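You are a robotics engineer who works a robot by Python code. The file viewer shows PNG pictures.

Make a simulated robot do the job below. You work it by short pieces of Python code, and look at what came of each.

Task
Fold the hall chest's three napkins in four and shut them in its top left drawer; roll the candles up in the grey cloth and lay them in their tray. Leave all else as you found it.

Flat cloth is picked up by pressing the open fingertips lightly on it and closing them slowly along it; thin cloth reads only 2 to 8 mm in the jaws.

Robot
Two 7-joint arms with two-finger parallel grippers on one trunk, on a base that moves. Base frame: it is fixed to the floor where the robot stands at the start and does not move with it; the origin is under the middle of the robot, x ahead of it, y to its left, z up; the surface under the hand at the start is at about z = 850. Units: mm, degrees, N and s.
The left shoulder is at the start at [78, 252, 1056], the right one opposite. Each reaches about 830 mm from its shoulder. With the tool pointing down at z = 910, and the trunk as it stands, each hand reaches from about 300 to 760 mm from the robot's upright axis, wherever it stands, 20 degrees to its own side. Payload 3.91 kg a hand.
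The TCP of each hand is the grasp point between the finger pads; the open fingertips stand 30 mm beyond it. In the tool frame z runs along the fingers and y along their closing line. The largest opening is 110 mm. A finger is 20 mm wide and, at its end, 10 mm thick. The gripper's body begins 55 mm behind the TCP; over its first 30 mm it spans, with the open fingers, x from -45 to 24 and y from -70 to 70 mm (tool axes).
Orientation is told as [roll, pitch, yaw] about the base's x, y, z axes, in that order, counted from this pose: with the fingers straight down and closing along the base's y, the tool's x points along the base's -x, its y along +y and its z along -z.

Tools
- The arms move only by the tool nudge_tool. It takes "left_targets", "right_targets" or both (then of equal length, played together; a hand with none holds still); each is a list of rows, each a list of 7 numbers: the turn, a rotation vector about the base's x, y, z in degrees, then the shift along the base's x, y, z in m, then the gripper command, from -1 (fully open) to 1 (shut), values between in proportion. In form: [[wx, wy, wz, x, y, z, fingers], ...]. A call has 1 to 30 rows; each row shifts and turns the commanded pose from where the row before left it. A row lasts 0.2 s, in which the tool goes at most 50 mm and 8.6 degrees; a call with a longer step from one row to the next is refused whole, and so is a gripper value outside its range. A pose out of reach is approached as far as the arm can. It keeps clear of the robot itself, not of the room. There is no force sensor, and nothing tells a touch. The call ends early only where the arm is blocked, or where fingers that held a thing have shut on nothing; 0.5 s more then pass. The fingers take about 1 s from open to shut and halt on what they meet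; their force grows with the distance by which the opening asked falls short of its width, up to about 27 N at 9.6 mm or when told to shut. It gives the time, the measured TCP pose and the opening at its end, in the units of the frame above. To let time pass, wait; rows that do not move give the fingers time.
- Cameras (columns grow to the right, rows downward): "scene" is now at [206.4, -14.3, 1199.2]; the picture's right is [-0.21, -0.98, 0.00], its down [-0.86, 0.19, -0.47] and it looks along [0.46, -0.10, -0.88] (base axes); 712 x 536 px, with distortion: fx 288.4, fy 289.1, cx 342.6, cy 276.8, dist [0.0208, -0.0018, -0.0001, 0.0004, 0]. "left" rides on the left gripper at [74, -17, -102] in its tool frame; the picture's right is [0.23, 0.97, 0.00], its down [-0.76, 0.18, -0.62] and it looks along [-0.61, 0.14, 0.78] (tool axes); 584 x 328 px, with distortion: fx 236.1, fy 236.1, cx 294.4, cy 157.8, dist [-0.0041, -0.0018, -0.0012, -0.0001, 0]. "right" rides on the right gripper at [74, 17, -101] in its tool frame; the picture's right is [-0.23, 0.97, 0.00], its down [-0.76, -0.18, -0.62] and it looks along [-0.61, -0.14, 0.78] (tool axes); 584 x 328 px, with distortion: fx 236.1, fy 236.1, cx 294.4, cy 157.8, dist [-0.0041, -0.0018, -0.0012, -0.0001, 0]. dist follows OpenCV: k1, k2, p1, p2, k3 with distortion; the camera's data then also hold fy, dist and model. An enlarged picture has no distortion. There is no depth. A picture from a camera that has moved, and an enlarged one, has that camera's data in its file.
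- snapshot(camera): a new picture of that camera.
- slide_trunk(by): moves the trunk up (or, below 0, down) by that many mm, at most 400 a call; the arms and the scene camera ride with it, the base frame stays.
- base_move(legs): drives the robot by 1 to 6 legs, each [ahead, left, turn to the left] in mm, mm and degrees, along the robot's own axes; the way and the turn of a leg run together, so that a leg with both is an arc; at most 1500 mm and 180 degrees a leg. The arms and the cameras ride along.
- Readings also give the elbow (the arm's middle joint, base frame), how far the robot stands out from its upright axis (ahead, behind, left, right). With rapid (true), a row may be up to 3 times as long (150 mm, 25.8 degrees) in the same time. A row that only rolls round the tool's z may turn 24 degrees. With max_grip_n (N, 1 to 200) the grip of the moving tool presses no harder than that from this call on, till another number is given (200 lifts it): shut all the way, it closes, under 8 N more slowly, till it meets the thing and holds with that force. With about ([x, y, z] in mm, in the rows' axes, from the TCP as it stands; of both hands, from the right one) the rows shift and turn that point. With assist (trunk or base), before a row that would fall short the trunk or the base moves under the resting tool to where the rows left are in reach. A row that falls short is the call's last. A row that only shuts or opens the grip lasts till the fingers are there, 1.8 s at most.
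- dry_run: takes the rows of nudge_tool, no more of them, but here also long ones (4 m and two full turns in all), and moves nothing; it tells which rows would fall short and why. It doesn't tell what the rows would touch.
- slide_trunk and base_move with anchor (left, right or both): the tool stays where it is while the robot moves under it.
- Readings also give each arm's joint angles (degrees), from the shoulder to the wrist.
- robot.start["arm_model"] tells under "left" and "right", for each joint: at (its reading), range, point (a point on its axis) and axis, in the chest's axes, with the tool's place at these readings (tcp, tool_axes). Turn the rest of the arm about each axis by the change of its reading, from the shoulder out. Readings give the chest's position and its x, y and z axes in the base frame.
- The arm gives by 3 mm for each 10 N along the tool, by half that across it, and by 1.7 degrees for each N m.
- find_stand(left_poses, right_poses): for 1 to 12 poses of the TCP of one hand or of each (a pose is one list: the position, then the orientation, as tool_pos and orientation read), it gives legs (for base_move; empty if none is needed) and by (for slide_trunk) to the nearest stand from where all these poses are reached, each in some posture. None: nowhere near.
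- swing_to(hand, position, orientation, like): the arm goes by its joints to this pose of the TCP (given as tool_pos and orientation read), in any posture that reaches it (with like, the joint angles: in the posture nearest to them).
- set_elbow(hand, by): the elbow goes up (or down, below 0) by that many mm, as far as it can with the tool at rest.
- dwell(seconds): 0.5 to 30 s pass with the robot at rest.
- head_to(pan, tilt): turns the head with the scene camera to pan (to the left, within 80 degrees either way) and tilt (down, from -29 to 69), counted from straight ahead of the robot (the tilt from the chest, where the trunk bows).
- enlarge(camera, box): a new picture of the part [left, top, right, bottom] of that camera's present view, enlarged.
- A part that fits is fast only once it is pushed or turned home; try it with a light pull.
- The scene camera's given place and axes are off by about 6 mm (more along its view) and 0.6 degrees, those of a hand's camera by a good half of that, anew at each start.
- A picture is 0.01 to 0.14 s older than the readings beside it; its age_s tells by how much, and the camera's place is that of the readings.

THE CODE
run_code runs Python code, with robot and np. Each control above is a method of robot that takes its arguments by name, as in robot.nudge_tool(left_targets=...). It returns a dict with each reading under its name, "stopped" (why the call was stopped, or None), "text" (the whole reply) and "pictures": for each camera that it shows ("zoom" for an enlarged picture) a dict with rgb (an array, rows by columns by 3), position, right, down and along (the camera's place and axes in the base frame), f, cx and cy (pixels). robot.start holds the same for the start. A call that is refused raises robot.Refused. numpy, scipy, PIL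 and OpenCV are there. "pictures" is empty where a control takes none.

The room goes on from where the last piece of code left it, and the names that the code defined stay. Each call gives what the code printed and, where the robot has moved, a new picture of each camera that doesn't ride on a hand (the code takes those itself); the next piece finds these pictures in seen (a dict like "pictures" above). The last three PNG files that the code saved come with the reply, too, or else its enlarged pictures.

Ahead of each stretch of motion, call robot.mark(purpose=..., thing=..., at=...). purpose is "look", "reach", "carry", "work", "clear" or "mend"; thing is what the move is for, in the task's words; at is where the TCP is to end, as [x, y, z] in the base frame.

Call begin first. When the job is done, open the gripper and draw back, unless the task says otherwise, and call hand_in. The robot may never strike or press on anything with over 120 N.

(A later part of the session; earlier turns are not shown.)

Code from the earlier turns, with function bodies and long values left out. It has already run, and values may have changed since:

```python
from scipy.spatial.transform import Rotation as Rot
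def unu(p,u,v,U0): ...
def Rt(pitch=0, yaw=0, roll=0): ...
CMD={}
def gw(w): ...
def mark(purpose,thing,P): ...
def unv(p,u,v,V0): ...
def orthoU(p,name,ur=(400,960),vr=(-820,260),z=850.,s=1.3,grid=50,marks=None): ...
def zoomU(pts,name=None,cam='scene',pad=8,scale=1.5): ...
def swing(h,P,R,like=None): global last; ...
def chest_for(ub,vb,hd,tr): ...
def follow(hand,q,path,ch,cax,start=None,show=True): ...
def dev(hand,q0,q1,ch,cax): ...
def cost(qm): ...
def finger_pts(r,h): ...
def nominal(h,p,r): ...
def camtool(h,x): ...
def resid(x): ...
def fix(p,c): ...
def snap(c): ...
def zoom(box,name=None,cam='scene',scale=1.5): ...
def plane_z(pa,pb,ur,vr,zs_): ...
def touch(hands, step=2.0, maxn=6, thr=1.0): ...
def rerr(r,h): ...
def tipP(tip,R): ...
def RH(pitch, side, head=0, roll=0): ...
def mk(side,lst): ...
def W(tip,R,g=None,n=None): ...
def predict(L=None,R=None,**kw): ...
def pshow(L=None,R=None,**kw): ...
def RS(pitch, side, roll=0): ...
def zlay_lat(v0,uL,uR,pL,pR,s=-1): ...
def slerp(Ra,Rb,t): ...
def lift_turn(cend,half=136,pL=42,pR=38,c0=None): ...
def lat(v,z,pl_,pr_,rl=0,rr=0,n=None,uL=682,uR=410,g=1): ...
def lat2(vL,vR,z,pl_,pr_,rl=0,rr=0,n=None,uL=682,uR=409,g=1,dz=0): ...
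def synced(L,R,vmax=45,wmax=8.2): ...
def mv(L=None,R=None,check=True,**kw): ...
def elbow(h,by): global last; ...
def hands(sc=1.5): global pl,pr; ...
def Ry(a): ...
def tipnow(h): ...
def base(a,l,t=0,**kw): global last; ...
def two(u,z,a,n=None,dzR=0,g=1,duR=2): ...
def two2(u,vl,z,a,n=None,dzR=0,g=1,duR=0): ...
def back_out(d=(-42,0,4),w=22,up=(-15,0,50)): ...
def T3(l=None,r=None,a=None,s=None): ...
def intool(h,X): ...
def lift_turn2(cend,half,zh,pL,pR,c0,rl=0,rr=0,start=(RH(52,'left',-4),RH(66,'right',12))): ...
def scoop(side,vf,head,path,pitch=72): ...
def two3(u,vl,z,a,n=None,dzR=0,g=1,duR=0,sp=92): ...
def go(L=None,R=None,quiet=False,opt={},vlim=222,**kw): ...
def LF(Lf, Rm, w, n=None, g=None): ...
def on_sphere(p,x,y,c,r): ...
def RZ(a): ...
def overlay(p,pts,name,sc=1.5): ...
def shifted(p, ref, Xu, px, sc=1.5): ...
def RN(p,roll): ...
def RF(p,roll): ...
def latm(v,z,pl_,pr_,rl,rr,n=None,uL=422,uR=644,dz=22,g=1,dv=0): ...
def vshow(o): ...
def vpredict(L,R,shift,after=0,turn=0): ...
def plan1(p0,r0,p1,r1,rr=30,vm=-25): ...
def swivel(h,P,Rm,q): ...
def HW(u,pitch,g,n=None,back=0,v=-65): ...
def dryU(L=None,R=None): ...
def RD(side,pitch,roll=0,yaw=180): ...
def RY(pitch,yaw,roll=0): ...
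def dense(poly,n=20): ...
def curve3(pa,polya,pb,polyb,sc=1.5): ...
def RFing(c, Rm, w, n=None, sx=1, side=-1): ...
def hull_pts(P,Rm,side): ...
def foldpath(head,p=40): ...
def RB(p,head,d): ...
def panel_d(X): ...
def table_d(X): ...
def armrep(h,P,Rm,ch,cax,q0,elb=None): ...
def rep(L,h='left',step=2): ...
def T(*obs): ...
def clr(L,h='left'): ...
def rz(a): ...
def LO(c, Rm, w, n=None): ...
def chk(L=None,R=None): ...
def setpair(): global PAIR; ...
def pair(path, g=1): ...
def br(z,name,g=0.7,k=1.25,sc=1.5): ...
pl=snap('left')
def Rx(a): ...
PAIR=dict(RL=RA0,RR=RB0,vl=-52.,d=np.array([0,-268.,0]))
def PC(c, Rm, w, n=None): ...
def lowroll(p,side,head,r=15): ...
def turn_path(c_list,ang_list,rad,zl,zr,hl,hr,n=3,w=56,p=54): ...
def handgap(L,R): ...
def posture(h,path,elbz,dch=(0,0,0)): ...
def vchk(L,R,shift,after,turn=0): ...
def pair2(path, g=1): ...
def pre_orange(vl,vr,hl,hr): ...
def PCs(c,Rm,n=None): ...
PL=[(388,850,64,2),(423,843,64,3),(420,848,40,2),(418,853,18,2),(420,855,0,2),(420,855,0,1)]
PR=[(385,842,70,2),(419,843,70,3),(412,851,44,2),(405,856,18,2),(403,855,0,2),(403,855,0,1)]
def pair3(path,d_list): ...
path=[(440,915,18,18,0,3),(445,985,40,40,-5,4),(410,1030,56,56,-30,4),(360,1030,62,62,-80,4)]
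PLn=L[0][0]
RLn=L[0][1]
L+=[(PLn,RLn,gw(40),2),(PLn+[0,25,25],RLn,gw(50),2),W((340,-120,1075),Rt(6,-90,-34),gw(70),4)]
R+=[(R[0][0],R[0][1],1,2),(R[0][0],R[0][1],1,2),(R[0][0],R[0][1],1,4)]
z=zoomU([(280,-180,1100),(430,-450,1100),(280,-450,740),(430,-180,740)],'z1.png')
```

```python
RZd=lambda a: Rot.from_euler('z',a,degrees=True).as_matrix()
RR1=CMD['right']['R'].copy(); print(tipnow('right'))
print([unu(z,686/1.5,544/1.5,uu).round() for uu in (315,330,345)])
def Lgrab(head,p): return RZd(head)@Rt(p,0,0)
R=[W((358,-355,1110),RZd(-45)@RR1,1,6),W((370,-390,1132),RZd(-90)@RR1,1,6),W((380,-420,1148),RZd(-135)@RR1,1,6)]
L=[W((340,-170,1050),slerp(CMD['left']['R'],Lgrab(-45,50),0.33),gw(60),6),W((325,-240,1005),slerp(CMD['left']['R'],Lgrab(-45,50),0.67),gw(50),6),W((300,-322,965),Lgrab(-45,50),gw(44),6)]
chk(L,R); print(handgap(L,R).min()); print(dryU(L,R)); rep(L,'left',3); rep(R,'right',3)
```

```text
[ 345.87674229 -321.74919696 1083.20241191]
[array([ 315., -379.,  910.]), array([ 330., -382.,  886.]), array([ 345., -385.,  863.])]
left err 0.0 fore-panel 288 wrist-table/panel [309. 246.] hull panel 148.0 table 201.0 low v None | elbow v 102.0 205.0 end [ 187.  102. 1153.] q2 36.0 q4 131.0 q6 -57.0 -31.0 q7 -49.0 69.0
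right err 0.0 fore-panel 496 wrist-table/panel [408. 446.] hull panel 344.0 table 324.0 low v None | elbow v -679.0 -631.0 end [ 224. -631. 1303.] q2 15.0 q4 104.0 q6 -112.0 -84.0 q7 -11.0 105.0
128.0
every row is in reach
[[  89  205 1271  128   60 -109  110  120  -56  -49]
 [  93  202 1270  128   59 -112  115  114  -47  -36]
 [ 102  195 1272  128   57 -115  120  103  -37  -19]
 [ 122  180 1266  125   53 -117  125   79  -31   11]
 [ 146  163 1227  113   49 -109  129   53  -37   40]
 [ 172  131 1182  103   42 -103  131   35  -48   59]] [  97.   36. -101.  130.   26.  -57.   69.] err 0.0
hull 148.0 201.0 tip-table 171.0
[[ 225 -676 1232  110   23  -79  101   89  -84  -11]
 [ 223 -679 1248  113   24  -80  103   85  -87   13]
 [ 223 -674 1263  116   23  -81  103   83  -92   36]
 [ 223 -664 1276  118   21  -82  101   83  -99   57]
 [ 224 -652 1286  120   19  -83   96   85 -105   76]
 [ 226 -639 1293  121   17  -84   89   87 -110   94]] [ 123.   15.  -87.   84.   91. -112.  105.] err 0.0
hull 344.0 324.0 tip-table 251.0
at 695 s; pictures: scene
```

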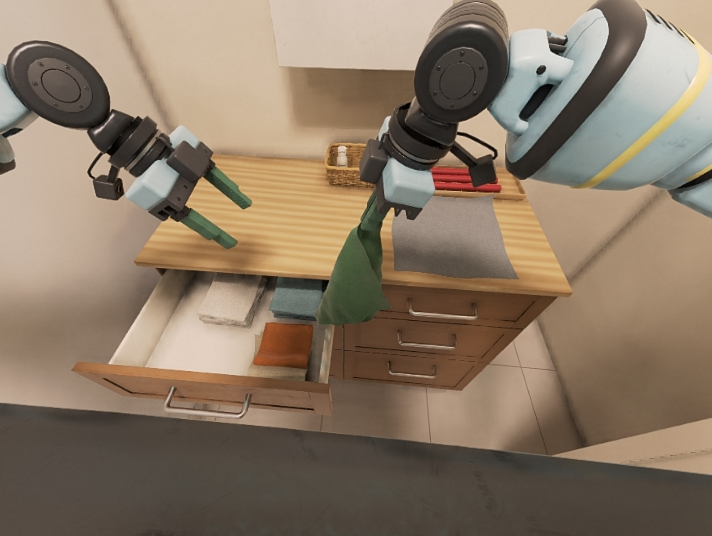

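```python
R=[W((357,-353,1100),RZd(-40)@RR1,1,5),W((368,-385,1115),RZd(-80)@RR1,1,5),W((378,-415,1128),RZd(-120)@RR1,1,5)]
Rg=Lgrab(-60,50)
L=[W((335,-170,1045),slerp(CMD['left']['R'],Rg,0.33),gw(60),5),W((320,-240,1000),slerp(CMD['left']['R'],Rg,0.67),gw(50),5),W((296,-315,962),Rg,gw(44),5)]
chk(L,R); print(handgap(L,R).min())
mark('reach','green napkin',(325,-365,915))
r=mv(L,R,vlim=240)
hands()
z=zoomU([(270,-280,1100),(450,-500,1100),(270,-500,780),(450,-280,780)],'z1.png')
```

```text
left err 0.0 fore-panel 288 wrist-table/panel [291. 245.] hull panel 145.0 table 184.0 low v None | elbow v 131.0 204.0 end [ 170.  131. 1164.] q2 42.0 q4 127.0 q6 -56.0 -26.0 q7 -49.0 47.0
right err 0.0 fore-panel 495 wrist-table/panel [407. 445.] hull panel 343.0 table 323.0 low v None | elbow v -681.0 -644.0 end [ 227. -644. 1282.] q2 18.0 q4 104.0 q6 -110.0 -84.0 q7 -10.0 94.0
124.0
left t 699.0 at [ 283.1 -296.3  981.5] err [-1.4 -1.2  0.2] rot err [-0.3 -0.1  0. ] w 43.0 elbow [ 172.  128. 1173.] q [ 100.   41. -104.  127.   37.  -38.   50.]
right t 699.0 at [ 373.  -407.1 1156.8] err [0.9 0.4 0.3] rot err [-0.3 -0.1  0.1] w 1.8 elbow [ 216. -644. 1319.] q [ 127.   18.  -94.   90.   93. -102.   94.]
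at 701 s; pictures: scene, l0.png, r0.png, z1.png
```

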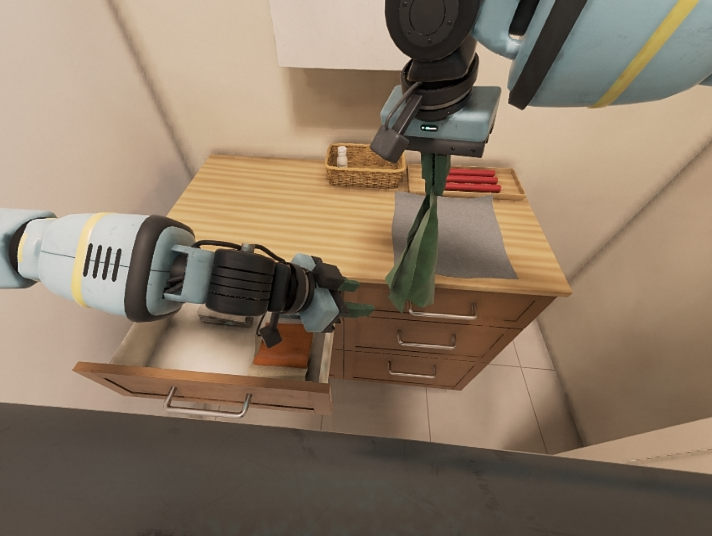

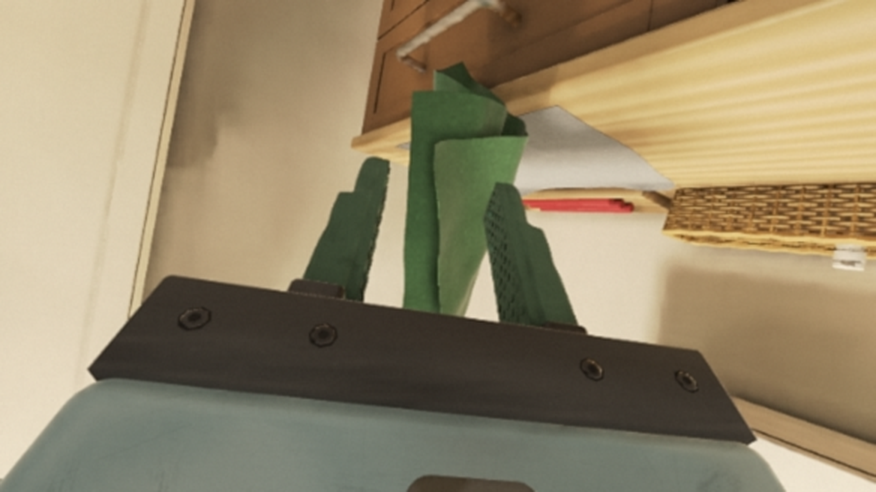

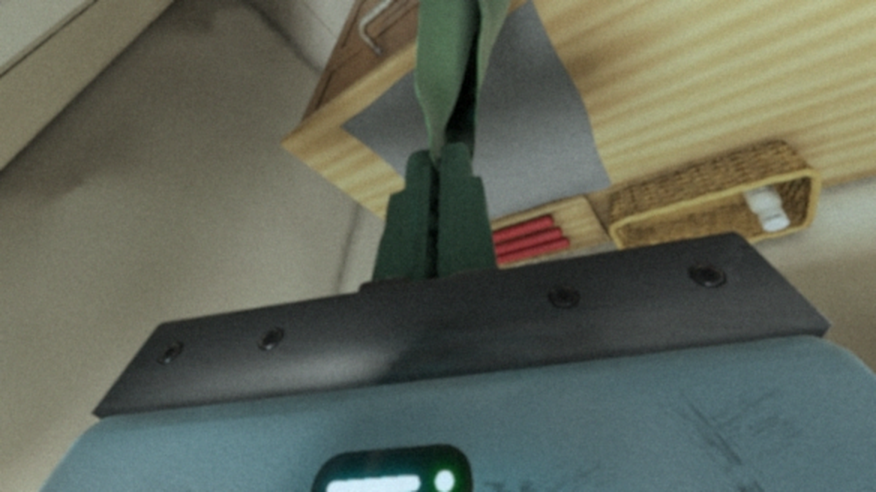

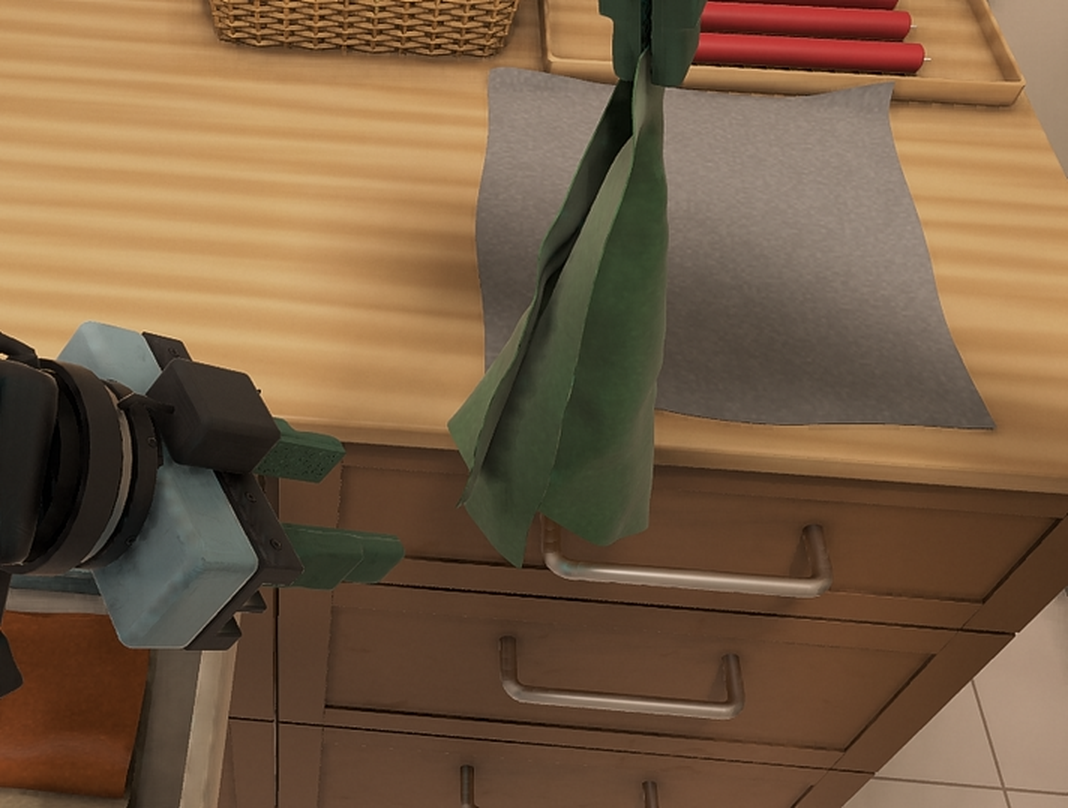

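```python
print('c3',T((pl,435,143),(z,458,506)),'c1',T((pl,413,92),(z,521,567)))
print('fold',T((pl,527,137),(z,447,425)))
zl=zoom([250,30,380,215],'zl.png','left')
z2=zoomU([(300,-330,980),(400,-430,980),(300,-430,850),(400,-330,850)],'z2.png',pad=6)
```

```text
c3 (array([ 327.5, -371.1,  925.6]), array([0.9, 0.9])) c1 (array([ 324.4, -405.7,  885.6]), array([1., 1.]))
fold (array([ 400.8, -368.1,  896. ]), array([2., 2.]))
(pa, polya, pb, polyb, sc=1.5)
at 701 s; pictures: zl.png, z2.png
```

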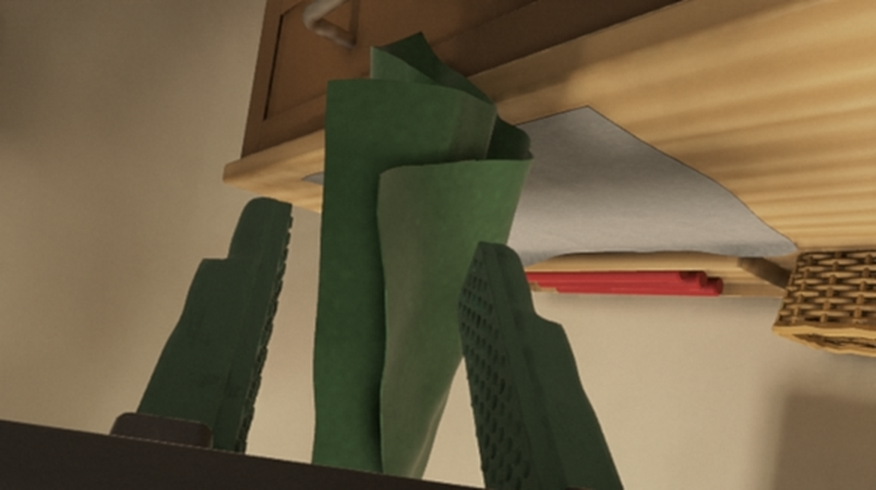

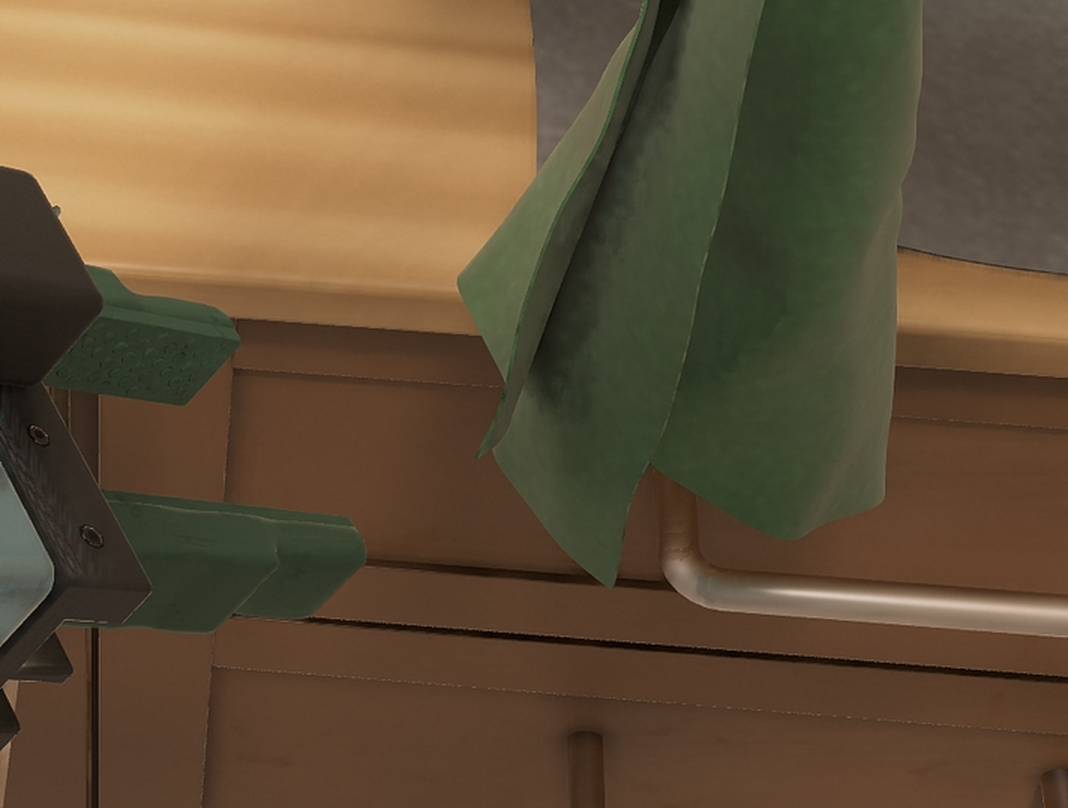

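```python
Rg=Lgrab(-38,66); G=np.array([353,-376,942.])
L=[W(G-[52,-10,-12],Rg,gw(34),5),W(G,Rg,gw(34),5)]
chk(L,None); print(dryU(L,None)); rep(L,'left',2)
Rr=[(CMD['right']['P'],None,None,5)]*2; print(handgap(L,Rr).min())
```

```text
left err 0.0 fore-panel 210 wrist-table/panel [249. 187.] hull panel 87.0 table 143.0 low v None | elbow v 55.0 122.0 end [ 174.   55. 1057.] q2 27.0 q4 129.0 q6 -64.0 -43.0 q7 57.0 75.0
every row is in reach
[[ 171  122 1146   94   40 -100  128   27  -43   57]
 [ 169   99 1094   84   35  -95  129   10  -54   67]
 [ 163   66 1049   75   29  -94  127   -6  -64   75]
 [ 167   62 1052   76   28  -93  123   -5  -61   75]
 [ 171   57 1055   77   27  -93  119   -4  -57   75]] [ 77.  27. -92. 117.  -3. -56.  75.] err 0.0
hull 87.0 143.0 tip-table 118.0
138.0
at 701 s; pictures: scene
```

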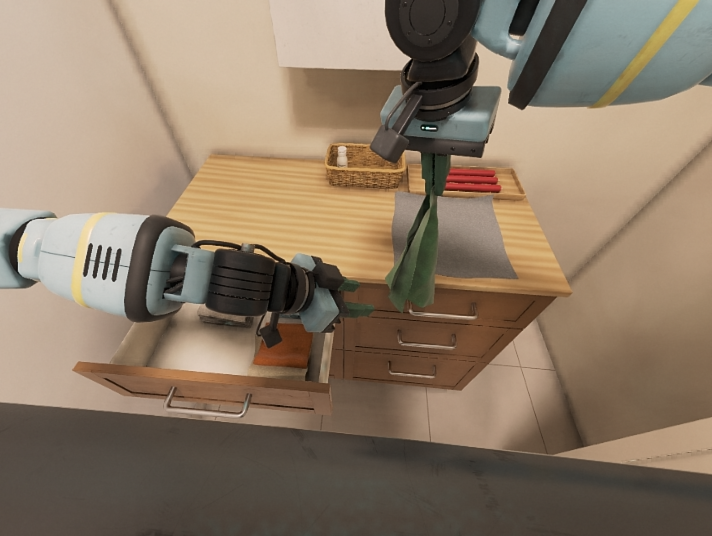

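```python
r=mv(L,None,vlim=240)
hands()
z2=zoomU([(290,-320,980),(400,-440,980),(290,-440,850),(400,-320,850)],'z2.png',pad=6)
```

```text
left t 703.0 at [ 331.3 -360.4  954.5] err [-0.1 -1.3  0.3] rot err [-0.1 -0.1 -0.2] w 33.2 elbow [ 172.   54. 1054.] q [ 77.  27. -92. 117.  -3. -55.  74.]
at 704 s; pictures: scene, l0.png, r0.png, z2.png
```

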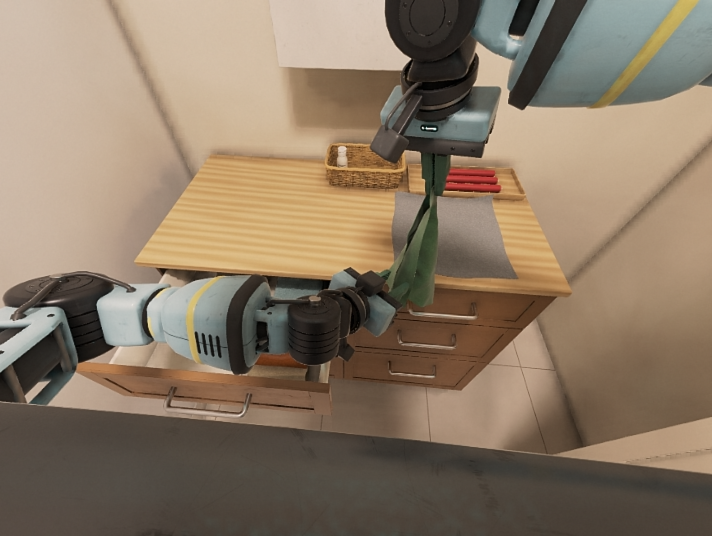

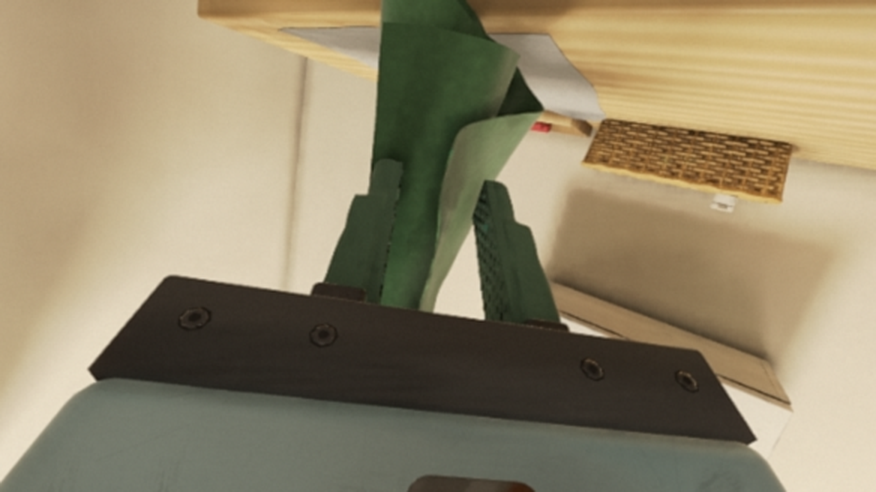

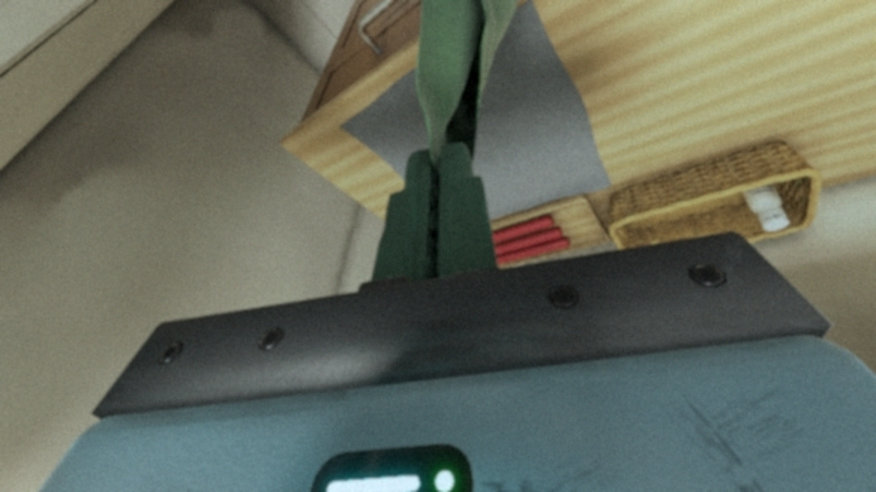

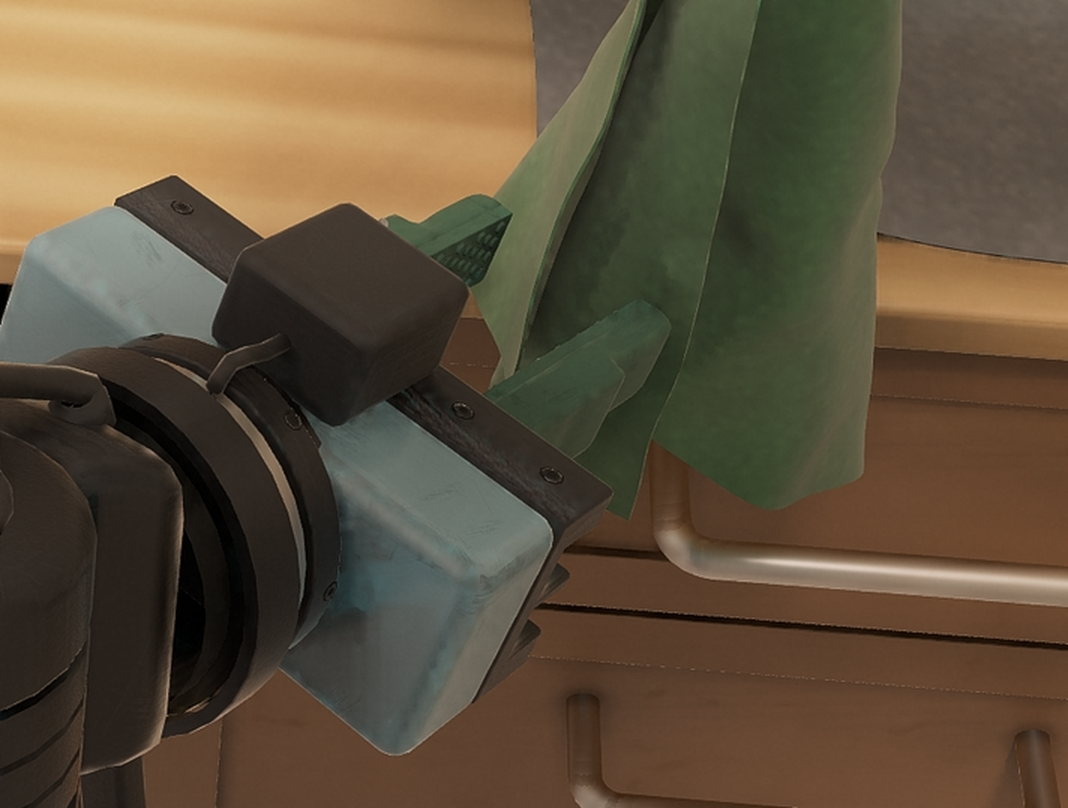

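```python
G2=G+Rg[:,2]*5+[3,4,0]
r=mv([W(G2,Rg,gw(16),2),W(G2+Rg[:,2]*2,Rg,1,2),W(G2+Rg[:,2]*2,Rg,1,1)],None,vlim=240)
zl=zoom([230,40,380,215],'zl.png','left')
z2=zoomU([(290,-320,980),(400,-440,980),(290,-440,850),(400,-320,850)],'z2.png',pad=6)
print(tipnow('left'),np.linalg.norm(tipnow('left')-tipnow('right')))
```

```text
left t 704.9 at [ 338.5 -360.4  952.1] err [-0.9 -1.3  0.7] rot err [-0.1 -0.1 -0.2] w 1.8 elbow [ 173.   53. 1054.] q [ 77.  26. -91. 115.  -3. -54.  74.]
[ 361.03918551 -375.93704321  939.1528435 ] 193.5893394276344
at 706 s; pictures: scene, zl.png, z2.png
```

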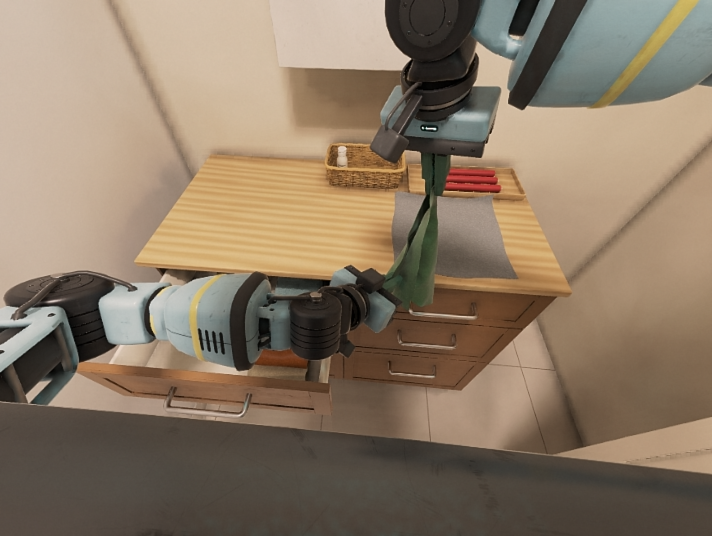

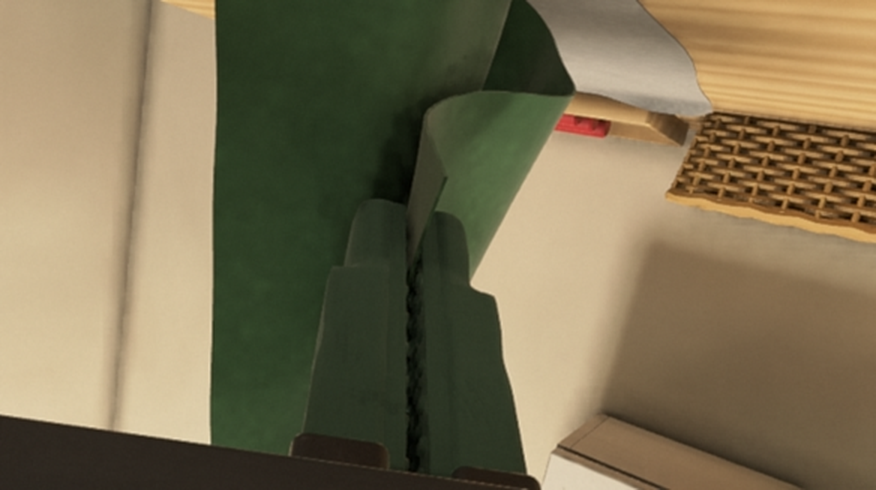

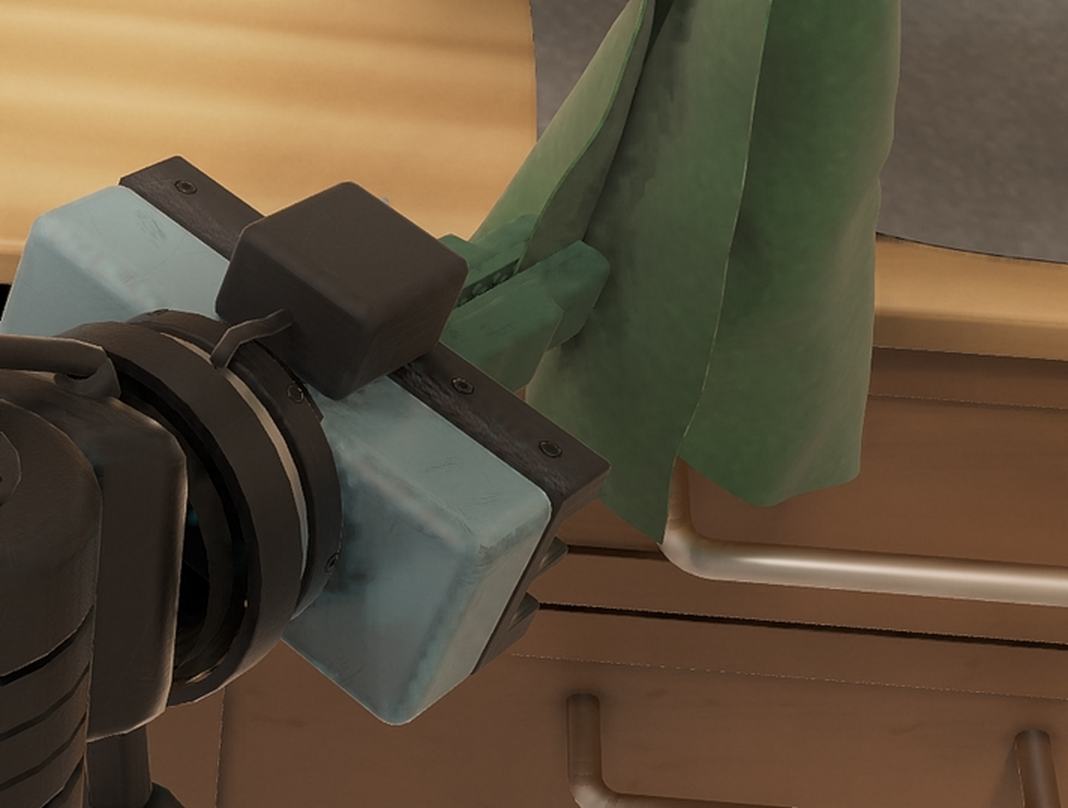

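```python
RLf=Ry(64)@RH(72,'left',-4); RL_0=CMD['left']['R'].copy()
tR0=tipnow('right'); d0=tipnow('left')-tR0; tR1=np.array([360,-335,1045.]); d1=np.array([0,192,0.])
L=[];R=[]
for f in (0.25,0.5,0.75,1.0):
    tr=tR0+(tR1-tR0)*f; d=d0/np.linalg.norm(d0)*(1-f)+d1/192*f; d=d/np.linalg.norm(d)*(186 if f<1 else 192)
    L.append(W(tr+d,slerp(RL_0,RLf,f),1,5)); R.append(W(tr,RZd(-120*(1-f))@RR1,1,5))
chk(L,R); print(handgap(L,R).min())
mark('work','green napkin',(356,-240,1074))
r=mv(L,R,vlim=240)
hands()
z=zoomU([(300,-80,1060),(430,-400,1060),(300,-400,760),(430,-80,760)],'z1.png')
```

```text
left err 0.0 fore-panel 219 wrist-table/panel [243. 195.] hull panel 88.0 table 139.0 low v None | elbow v 68.0 146.0 end [ 159.  124. 1313.] q2 29.0 q4 120.0 q6 -72.0 -41.0 q7 -29.0 71.0
right err 0.0 fore-panel 471 wrist-table/panel [363. 415.] hull panel 312.0 table 281.0 low v None | elbow v -692.0 -648.0 end [ 221. -687. 1238.] q2 18.0 q4 104.0 q6 -100.0 -74.0 q7 -22.0 90.0
108.0
left t 710.9 at [ 356.  -142.8 1075.3] err [ 0.2 -1.8  0.7] rot err [ 0.2  0.2 -0.3] w 1.8 elbow [ 158.  117. 1328.] q [ 134.   38. -116.  106.  103.  -69.  -30.]
right t 710.9 at [ 357.4 -344.4 1073.4] err [ 1.  -0.5 -0.1] rot err [-0.   0.1  0. ] w 1.8 elbow [ 221. -687. 1235.] q [111.  25. -88.  98.  92. -75. -23.]
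at 712 s; pictures: scene, l0.png, r0.png, z1.png
```

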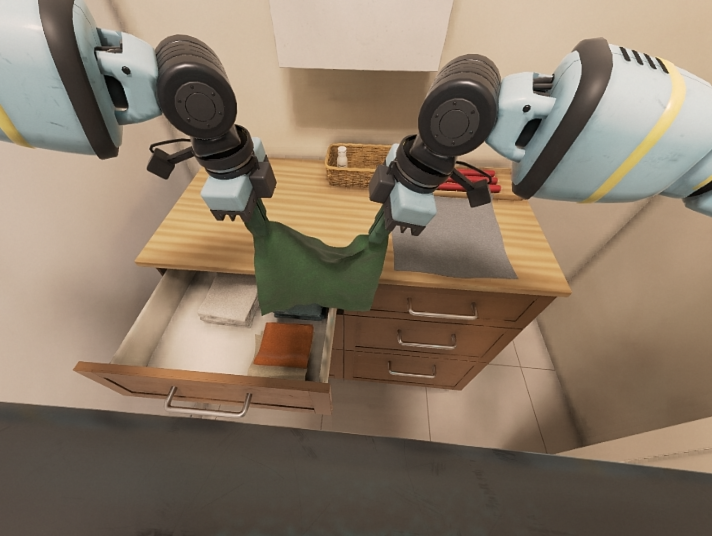

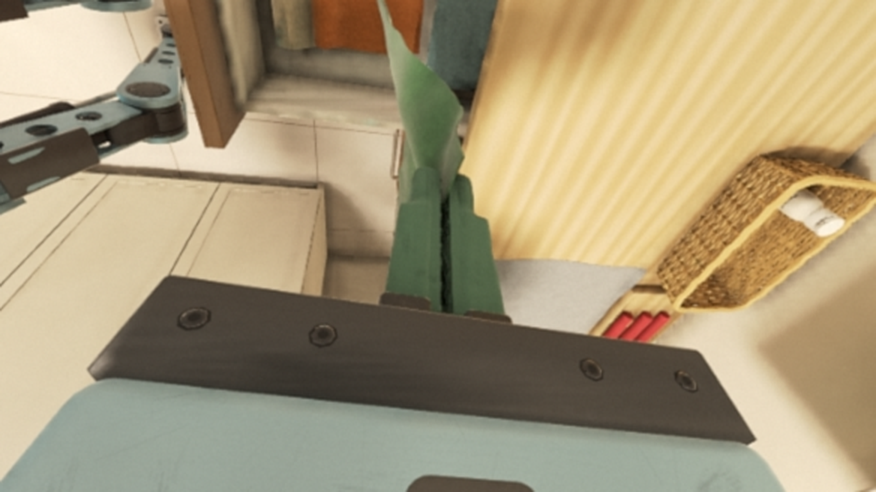

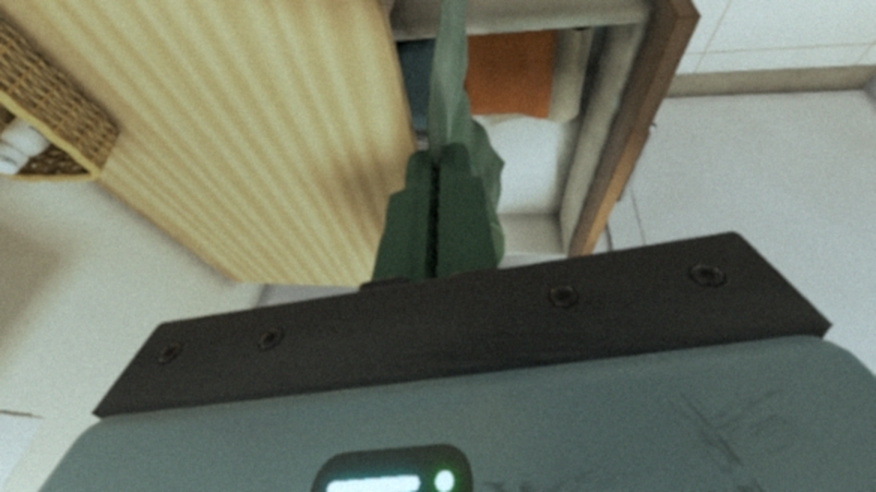

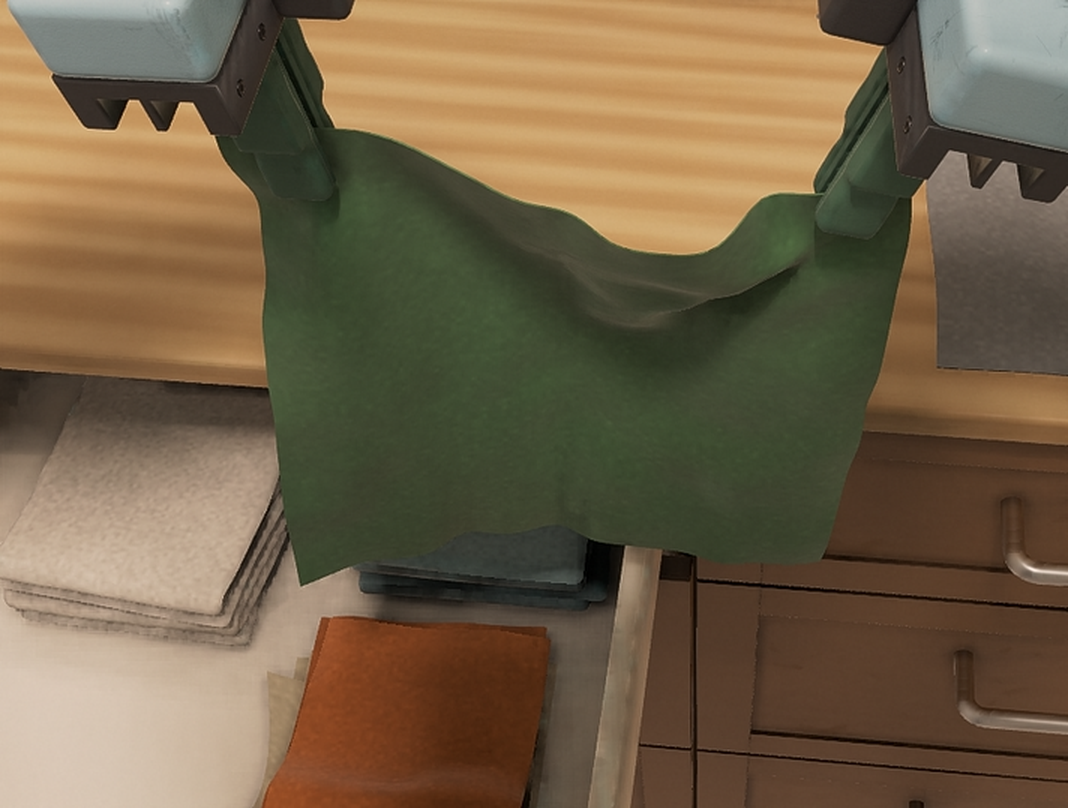

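```python
PAIR.update(RL=RH(72,'left',-4),RR=RH(72,'right',18),vl=-130.,d=np.array([0,-205.,0]))
path=[(385,1030,63,63,0,3),(440,1005,61,61,0,3),(490,980,59,59,0,3),(525,955,56,56,0,3)]
L,R=pair2(path); chk(L,R)
mark('work','green napkin',(520,-232,984))
r=mv(L,R,vlim=240)
hands()
z=zoomU([(340,-60,850),(600,-400,960),(340,-400,850),(600,-60,960)],'z1.png')
```

```text
left err 0.0 fore-panel 408 wrist-table/panel [264. 400.] hull panel 291.0 table 166.0 low v None | elbow v 47.0 119.0 end [ 216.   47. 1251.] q2 25.0 q4 105.0 q6 -68.0 -58.0 q7 -50.0 -31.0
right err 0.0 fore-panel 434 wrist-table/panel [258. 409.] hull panel 301.0 table 158.0 low v None | elbow v -684.0 -602.0 end [ 239. -602. 1182.] q2 10.0 q4 97.0 q6 -74.0 -63.0 q7 -52.0 -24.0
left t 714.5 at [ 516.4 -129.   983.8] err [-0.3 -1.   0. ] rot err [-0.2 -0.   0. ] w 1.8 elbow [ 217.   47. 1251.] q [ 117.   25. -117.   69.   99.  -58.  -49.]
right t 714.5 at [ 518.1 -344.7  983.3] err [ 0.5 -0.9  0.6] rot err [ 0.1 -0.2 -0.1] w 1.8 elbow [ 239. -603. 1180.] q [101.  11. -89.  57.  86. -64. -52.]
at 715 s; pictures: scene, l0.png, r0.png, z1.png
```

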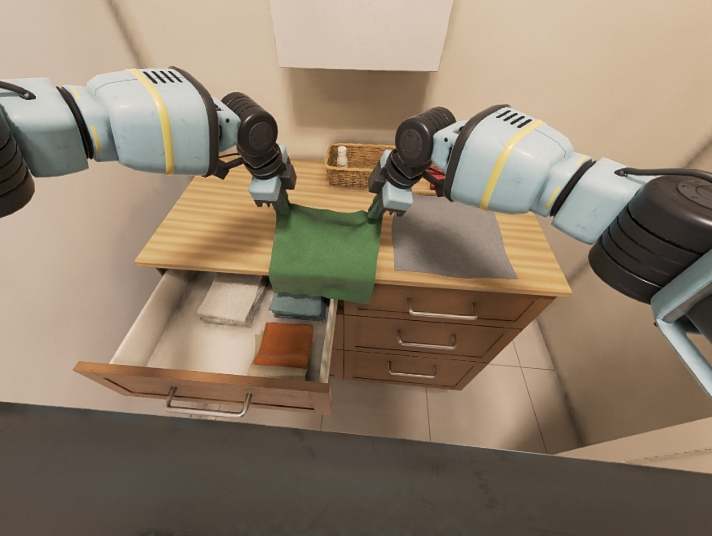

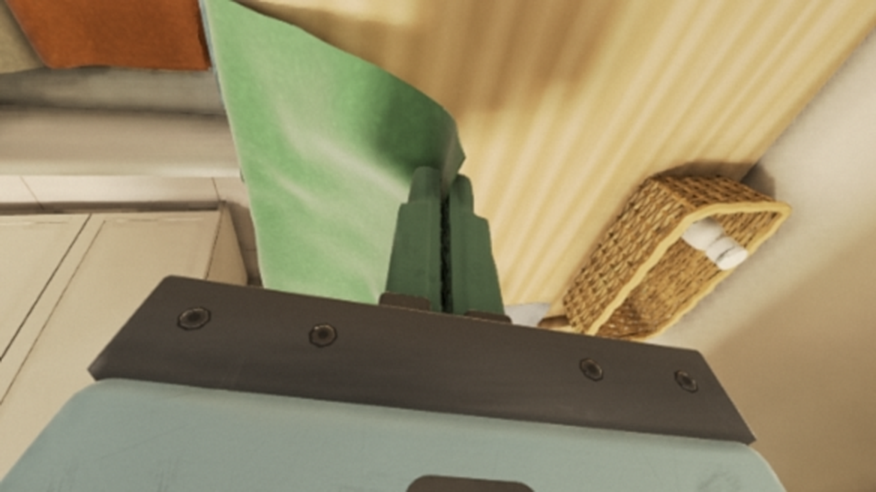

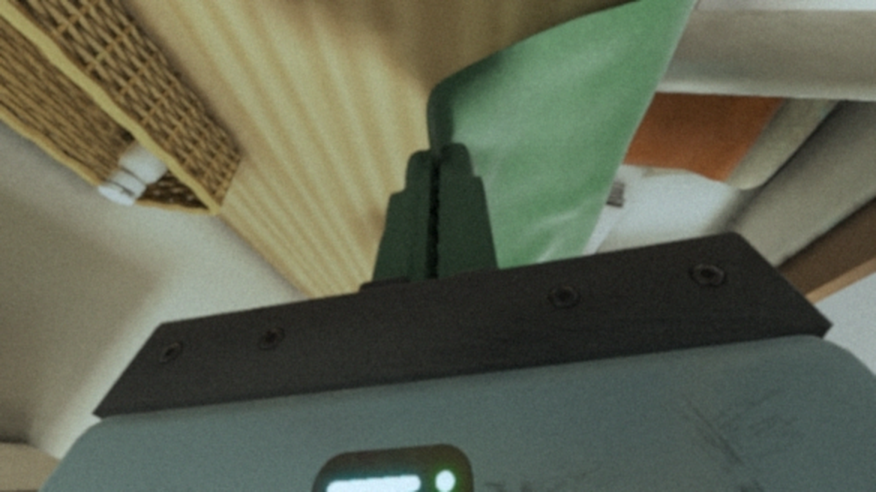

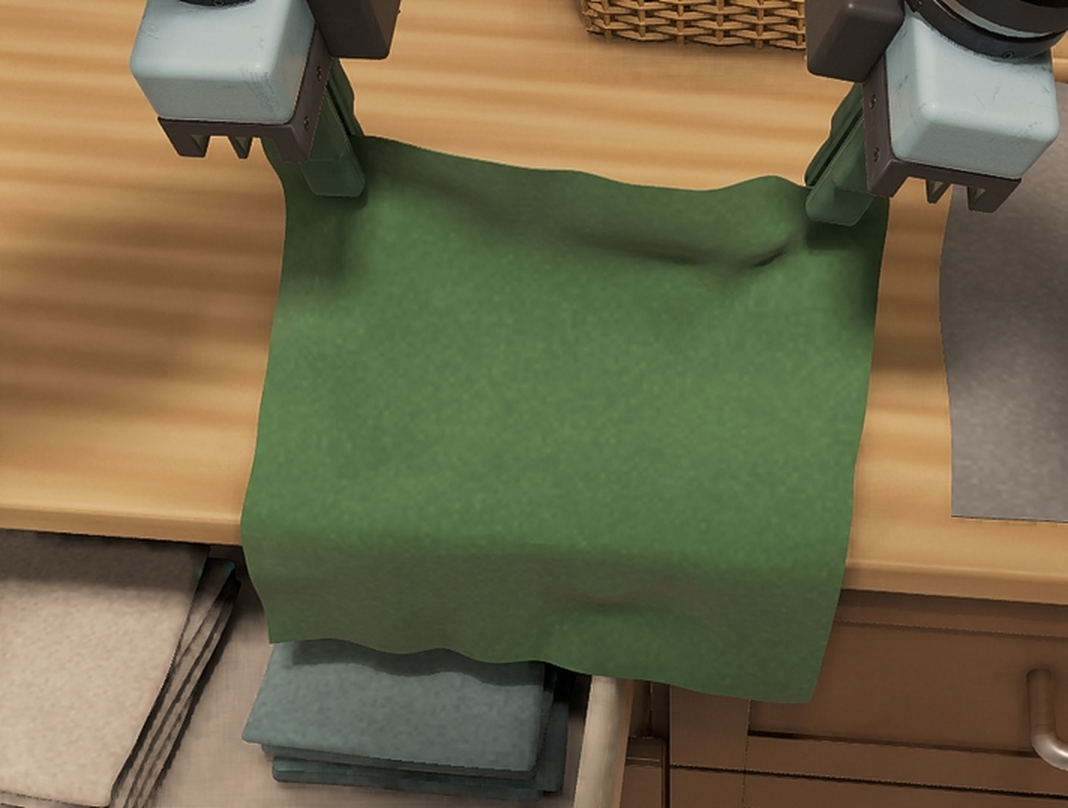

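```python
PAIR.update(RR=RH(72,'right',25),d=np.array([0,-207.,0]))
L,R=pair2([(560,942,50,50,0,5)]); chk(L,R)
r=mv(L,R,vlim=240)
hands()
z=zoomU([(340,-60,850),(600,-400,960),(340,-400,850),(600,-60,960)],'z1.png')
o=orthoU(snap('scene'),'o.png',(340,640),(-420,-60),z=850,s=2.6,grid=25)
```

```text
left err 0.0 fore-panel 395 wrist-table/panel [246. 402.] hull panel 303.0 table 143.0 low v None | elbow v 33.0 45.0 end [ 223.   33. 1235.] q2 22.0 q4 67.0 q6 -57.0 -52.0 q7 -50.0 -50.0
right err 0.0 fore-panel 427 wrist-table/panel [235. 415.] hull panel 310.0 table 130.0 low v None | elbow v -602.0 -598.0 end [ 236. -598. 1159.] q2 10.0 q4 56.0 q6 -62.0 -56.0 q7 -65.0 -54.0
left t 716.8 at [ 548.1 -128.9  970.5] err [-0.8 -0.9  0.7] rot err [ 0.2  0.2 -0.1] w 1.8 elbow [ 223.   32. 1239.] q [ 114.   22. -118.   63.   96.  -51.  -50.]
right t 716.8 at [ 551.2 -350.1  967.9] err [ 0.7 -1.   0.1] rot err [-0.2  0.   0. ] w 1.8 elbow [ 237. -598. 1163.] q [ 98.  10. -88.  49.  90. -55. -66.]
at 717 s; pictures: scene, r0.png, z1.png, o.png
```

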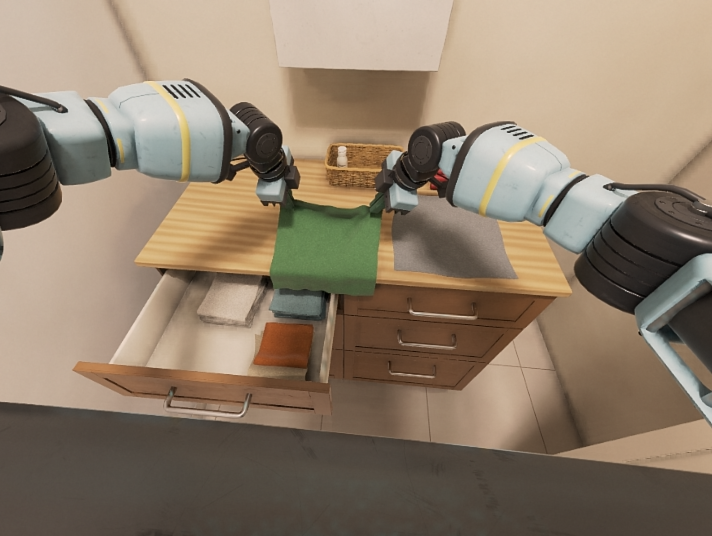

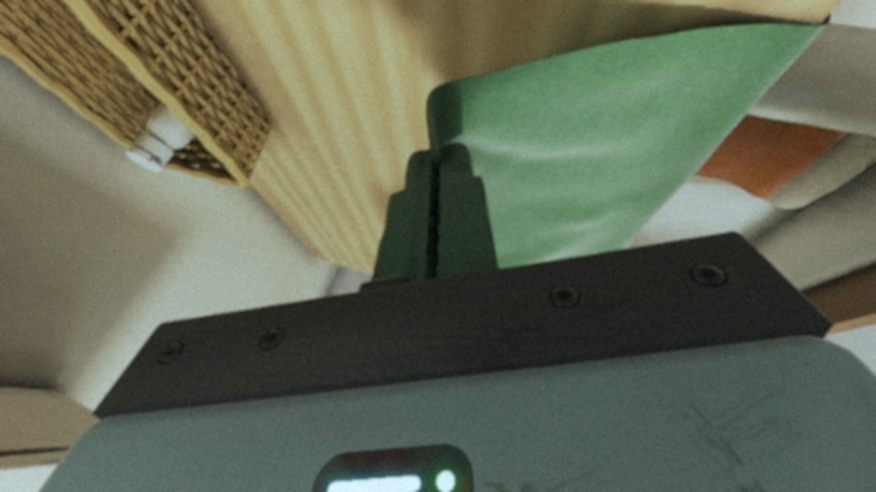

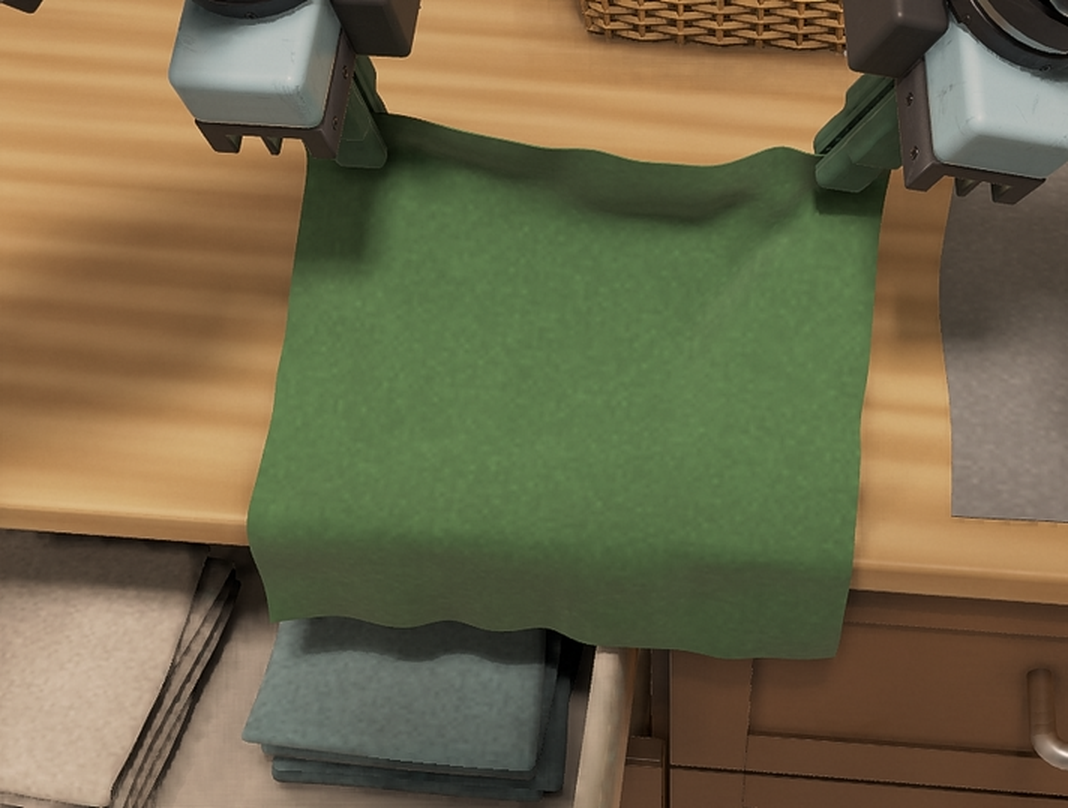

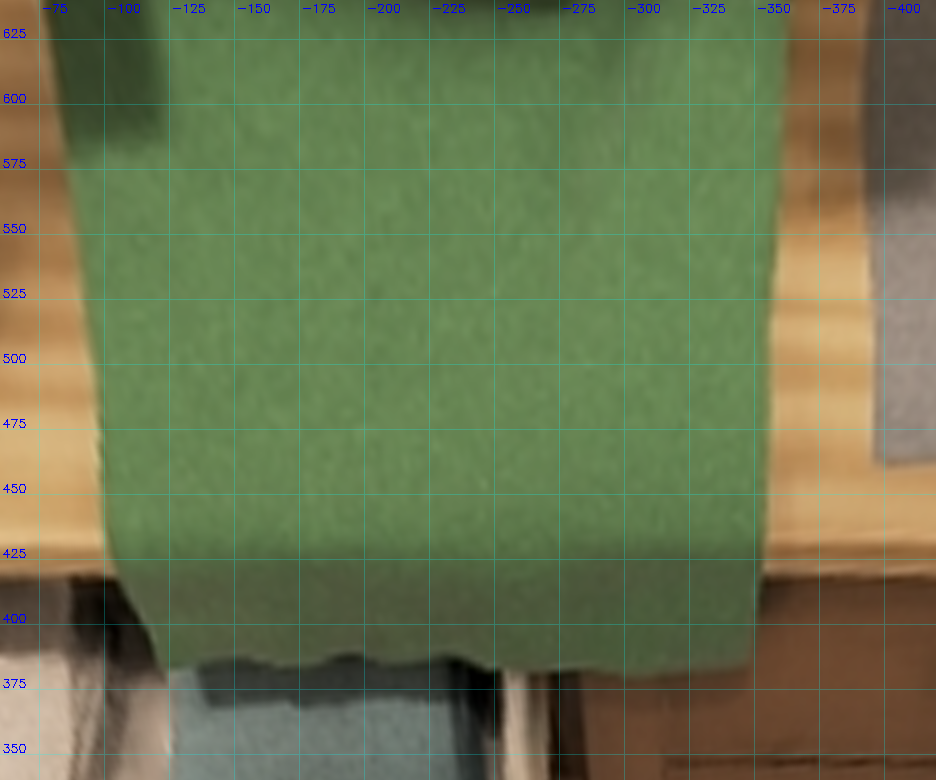

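```python
L,R=pair2([(586,950,44,44,0,4)]); chk(L,R)
r=mv(L,R,vlim=240)
hands()
o=orthoU(snap('scene'),'o.png',(340,640),(-420,-60),z=850,s=2.6,grid=25)
```

```text
left err 0.0 fore-panel 395 wrist-table/panel [246. 404.] hull panel 315.0 table 141.0 low v None | elbow v 26.0 31.0 end [ 225.   26. 1236.] q2 21.0 q4 62.0 q6 -50.0 -46.0 q7 -50.0 -49.0
right err 0.0 fore-panel 428 wrist-table/panel [235. 423.] hull panel 325.0 table 128.0 low v None | elbow v -596.0 -589.0 end [ 237. -589. 1163.] q2 8.0 q4 48.0 q6 -54.0 -50.0 q7 -68.0 -66.0
left t 718.6 at [ 571.1 -128.6  977.2] err [-0.8 -0.6  0.8] rot err [-0.1  0.2 -0. ] w 1.8 elbow [ 225.   28. 1235.] q [ 114.   21. -118.   60.   92.  -47.  -49.]
right t 718.6 at [ 573.9 -349.2  974.8] err [ 0.1 -0.1  0.2] rot err [-0.1 -0.1  0.1] w 1.8 elbow [ 238. -590. 1162.] q [ 98.   8. -87.  46.  87. -50. -68.]
at 719 s; pictures: scene, l0.png, r0.png, o.png
```

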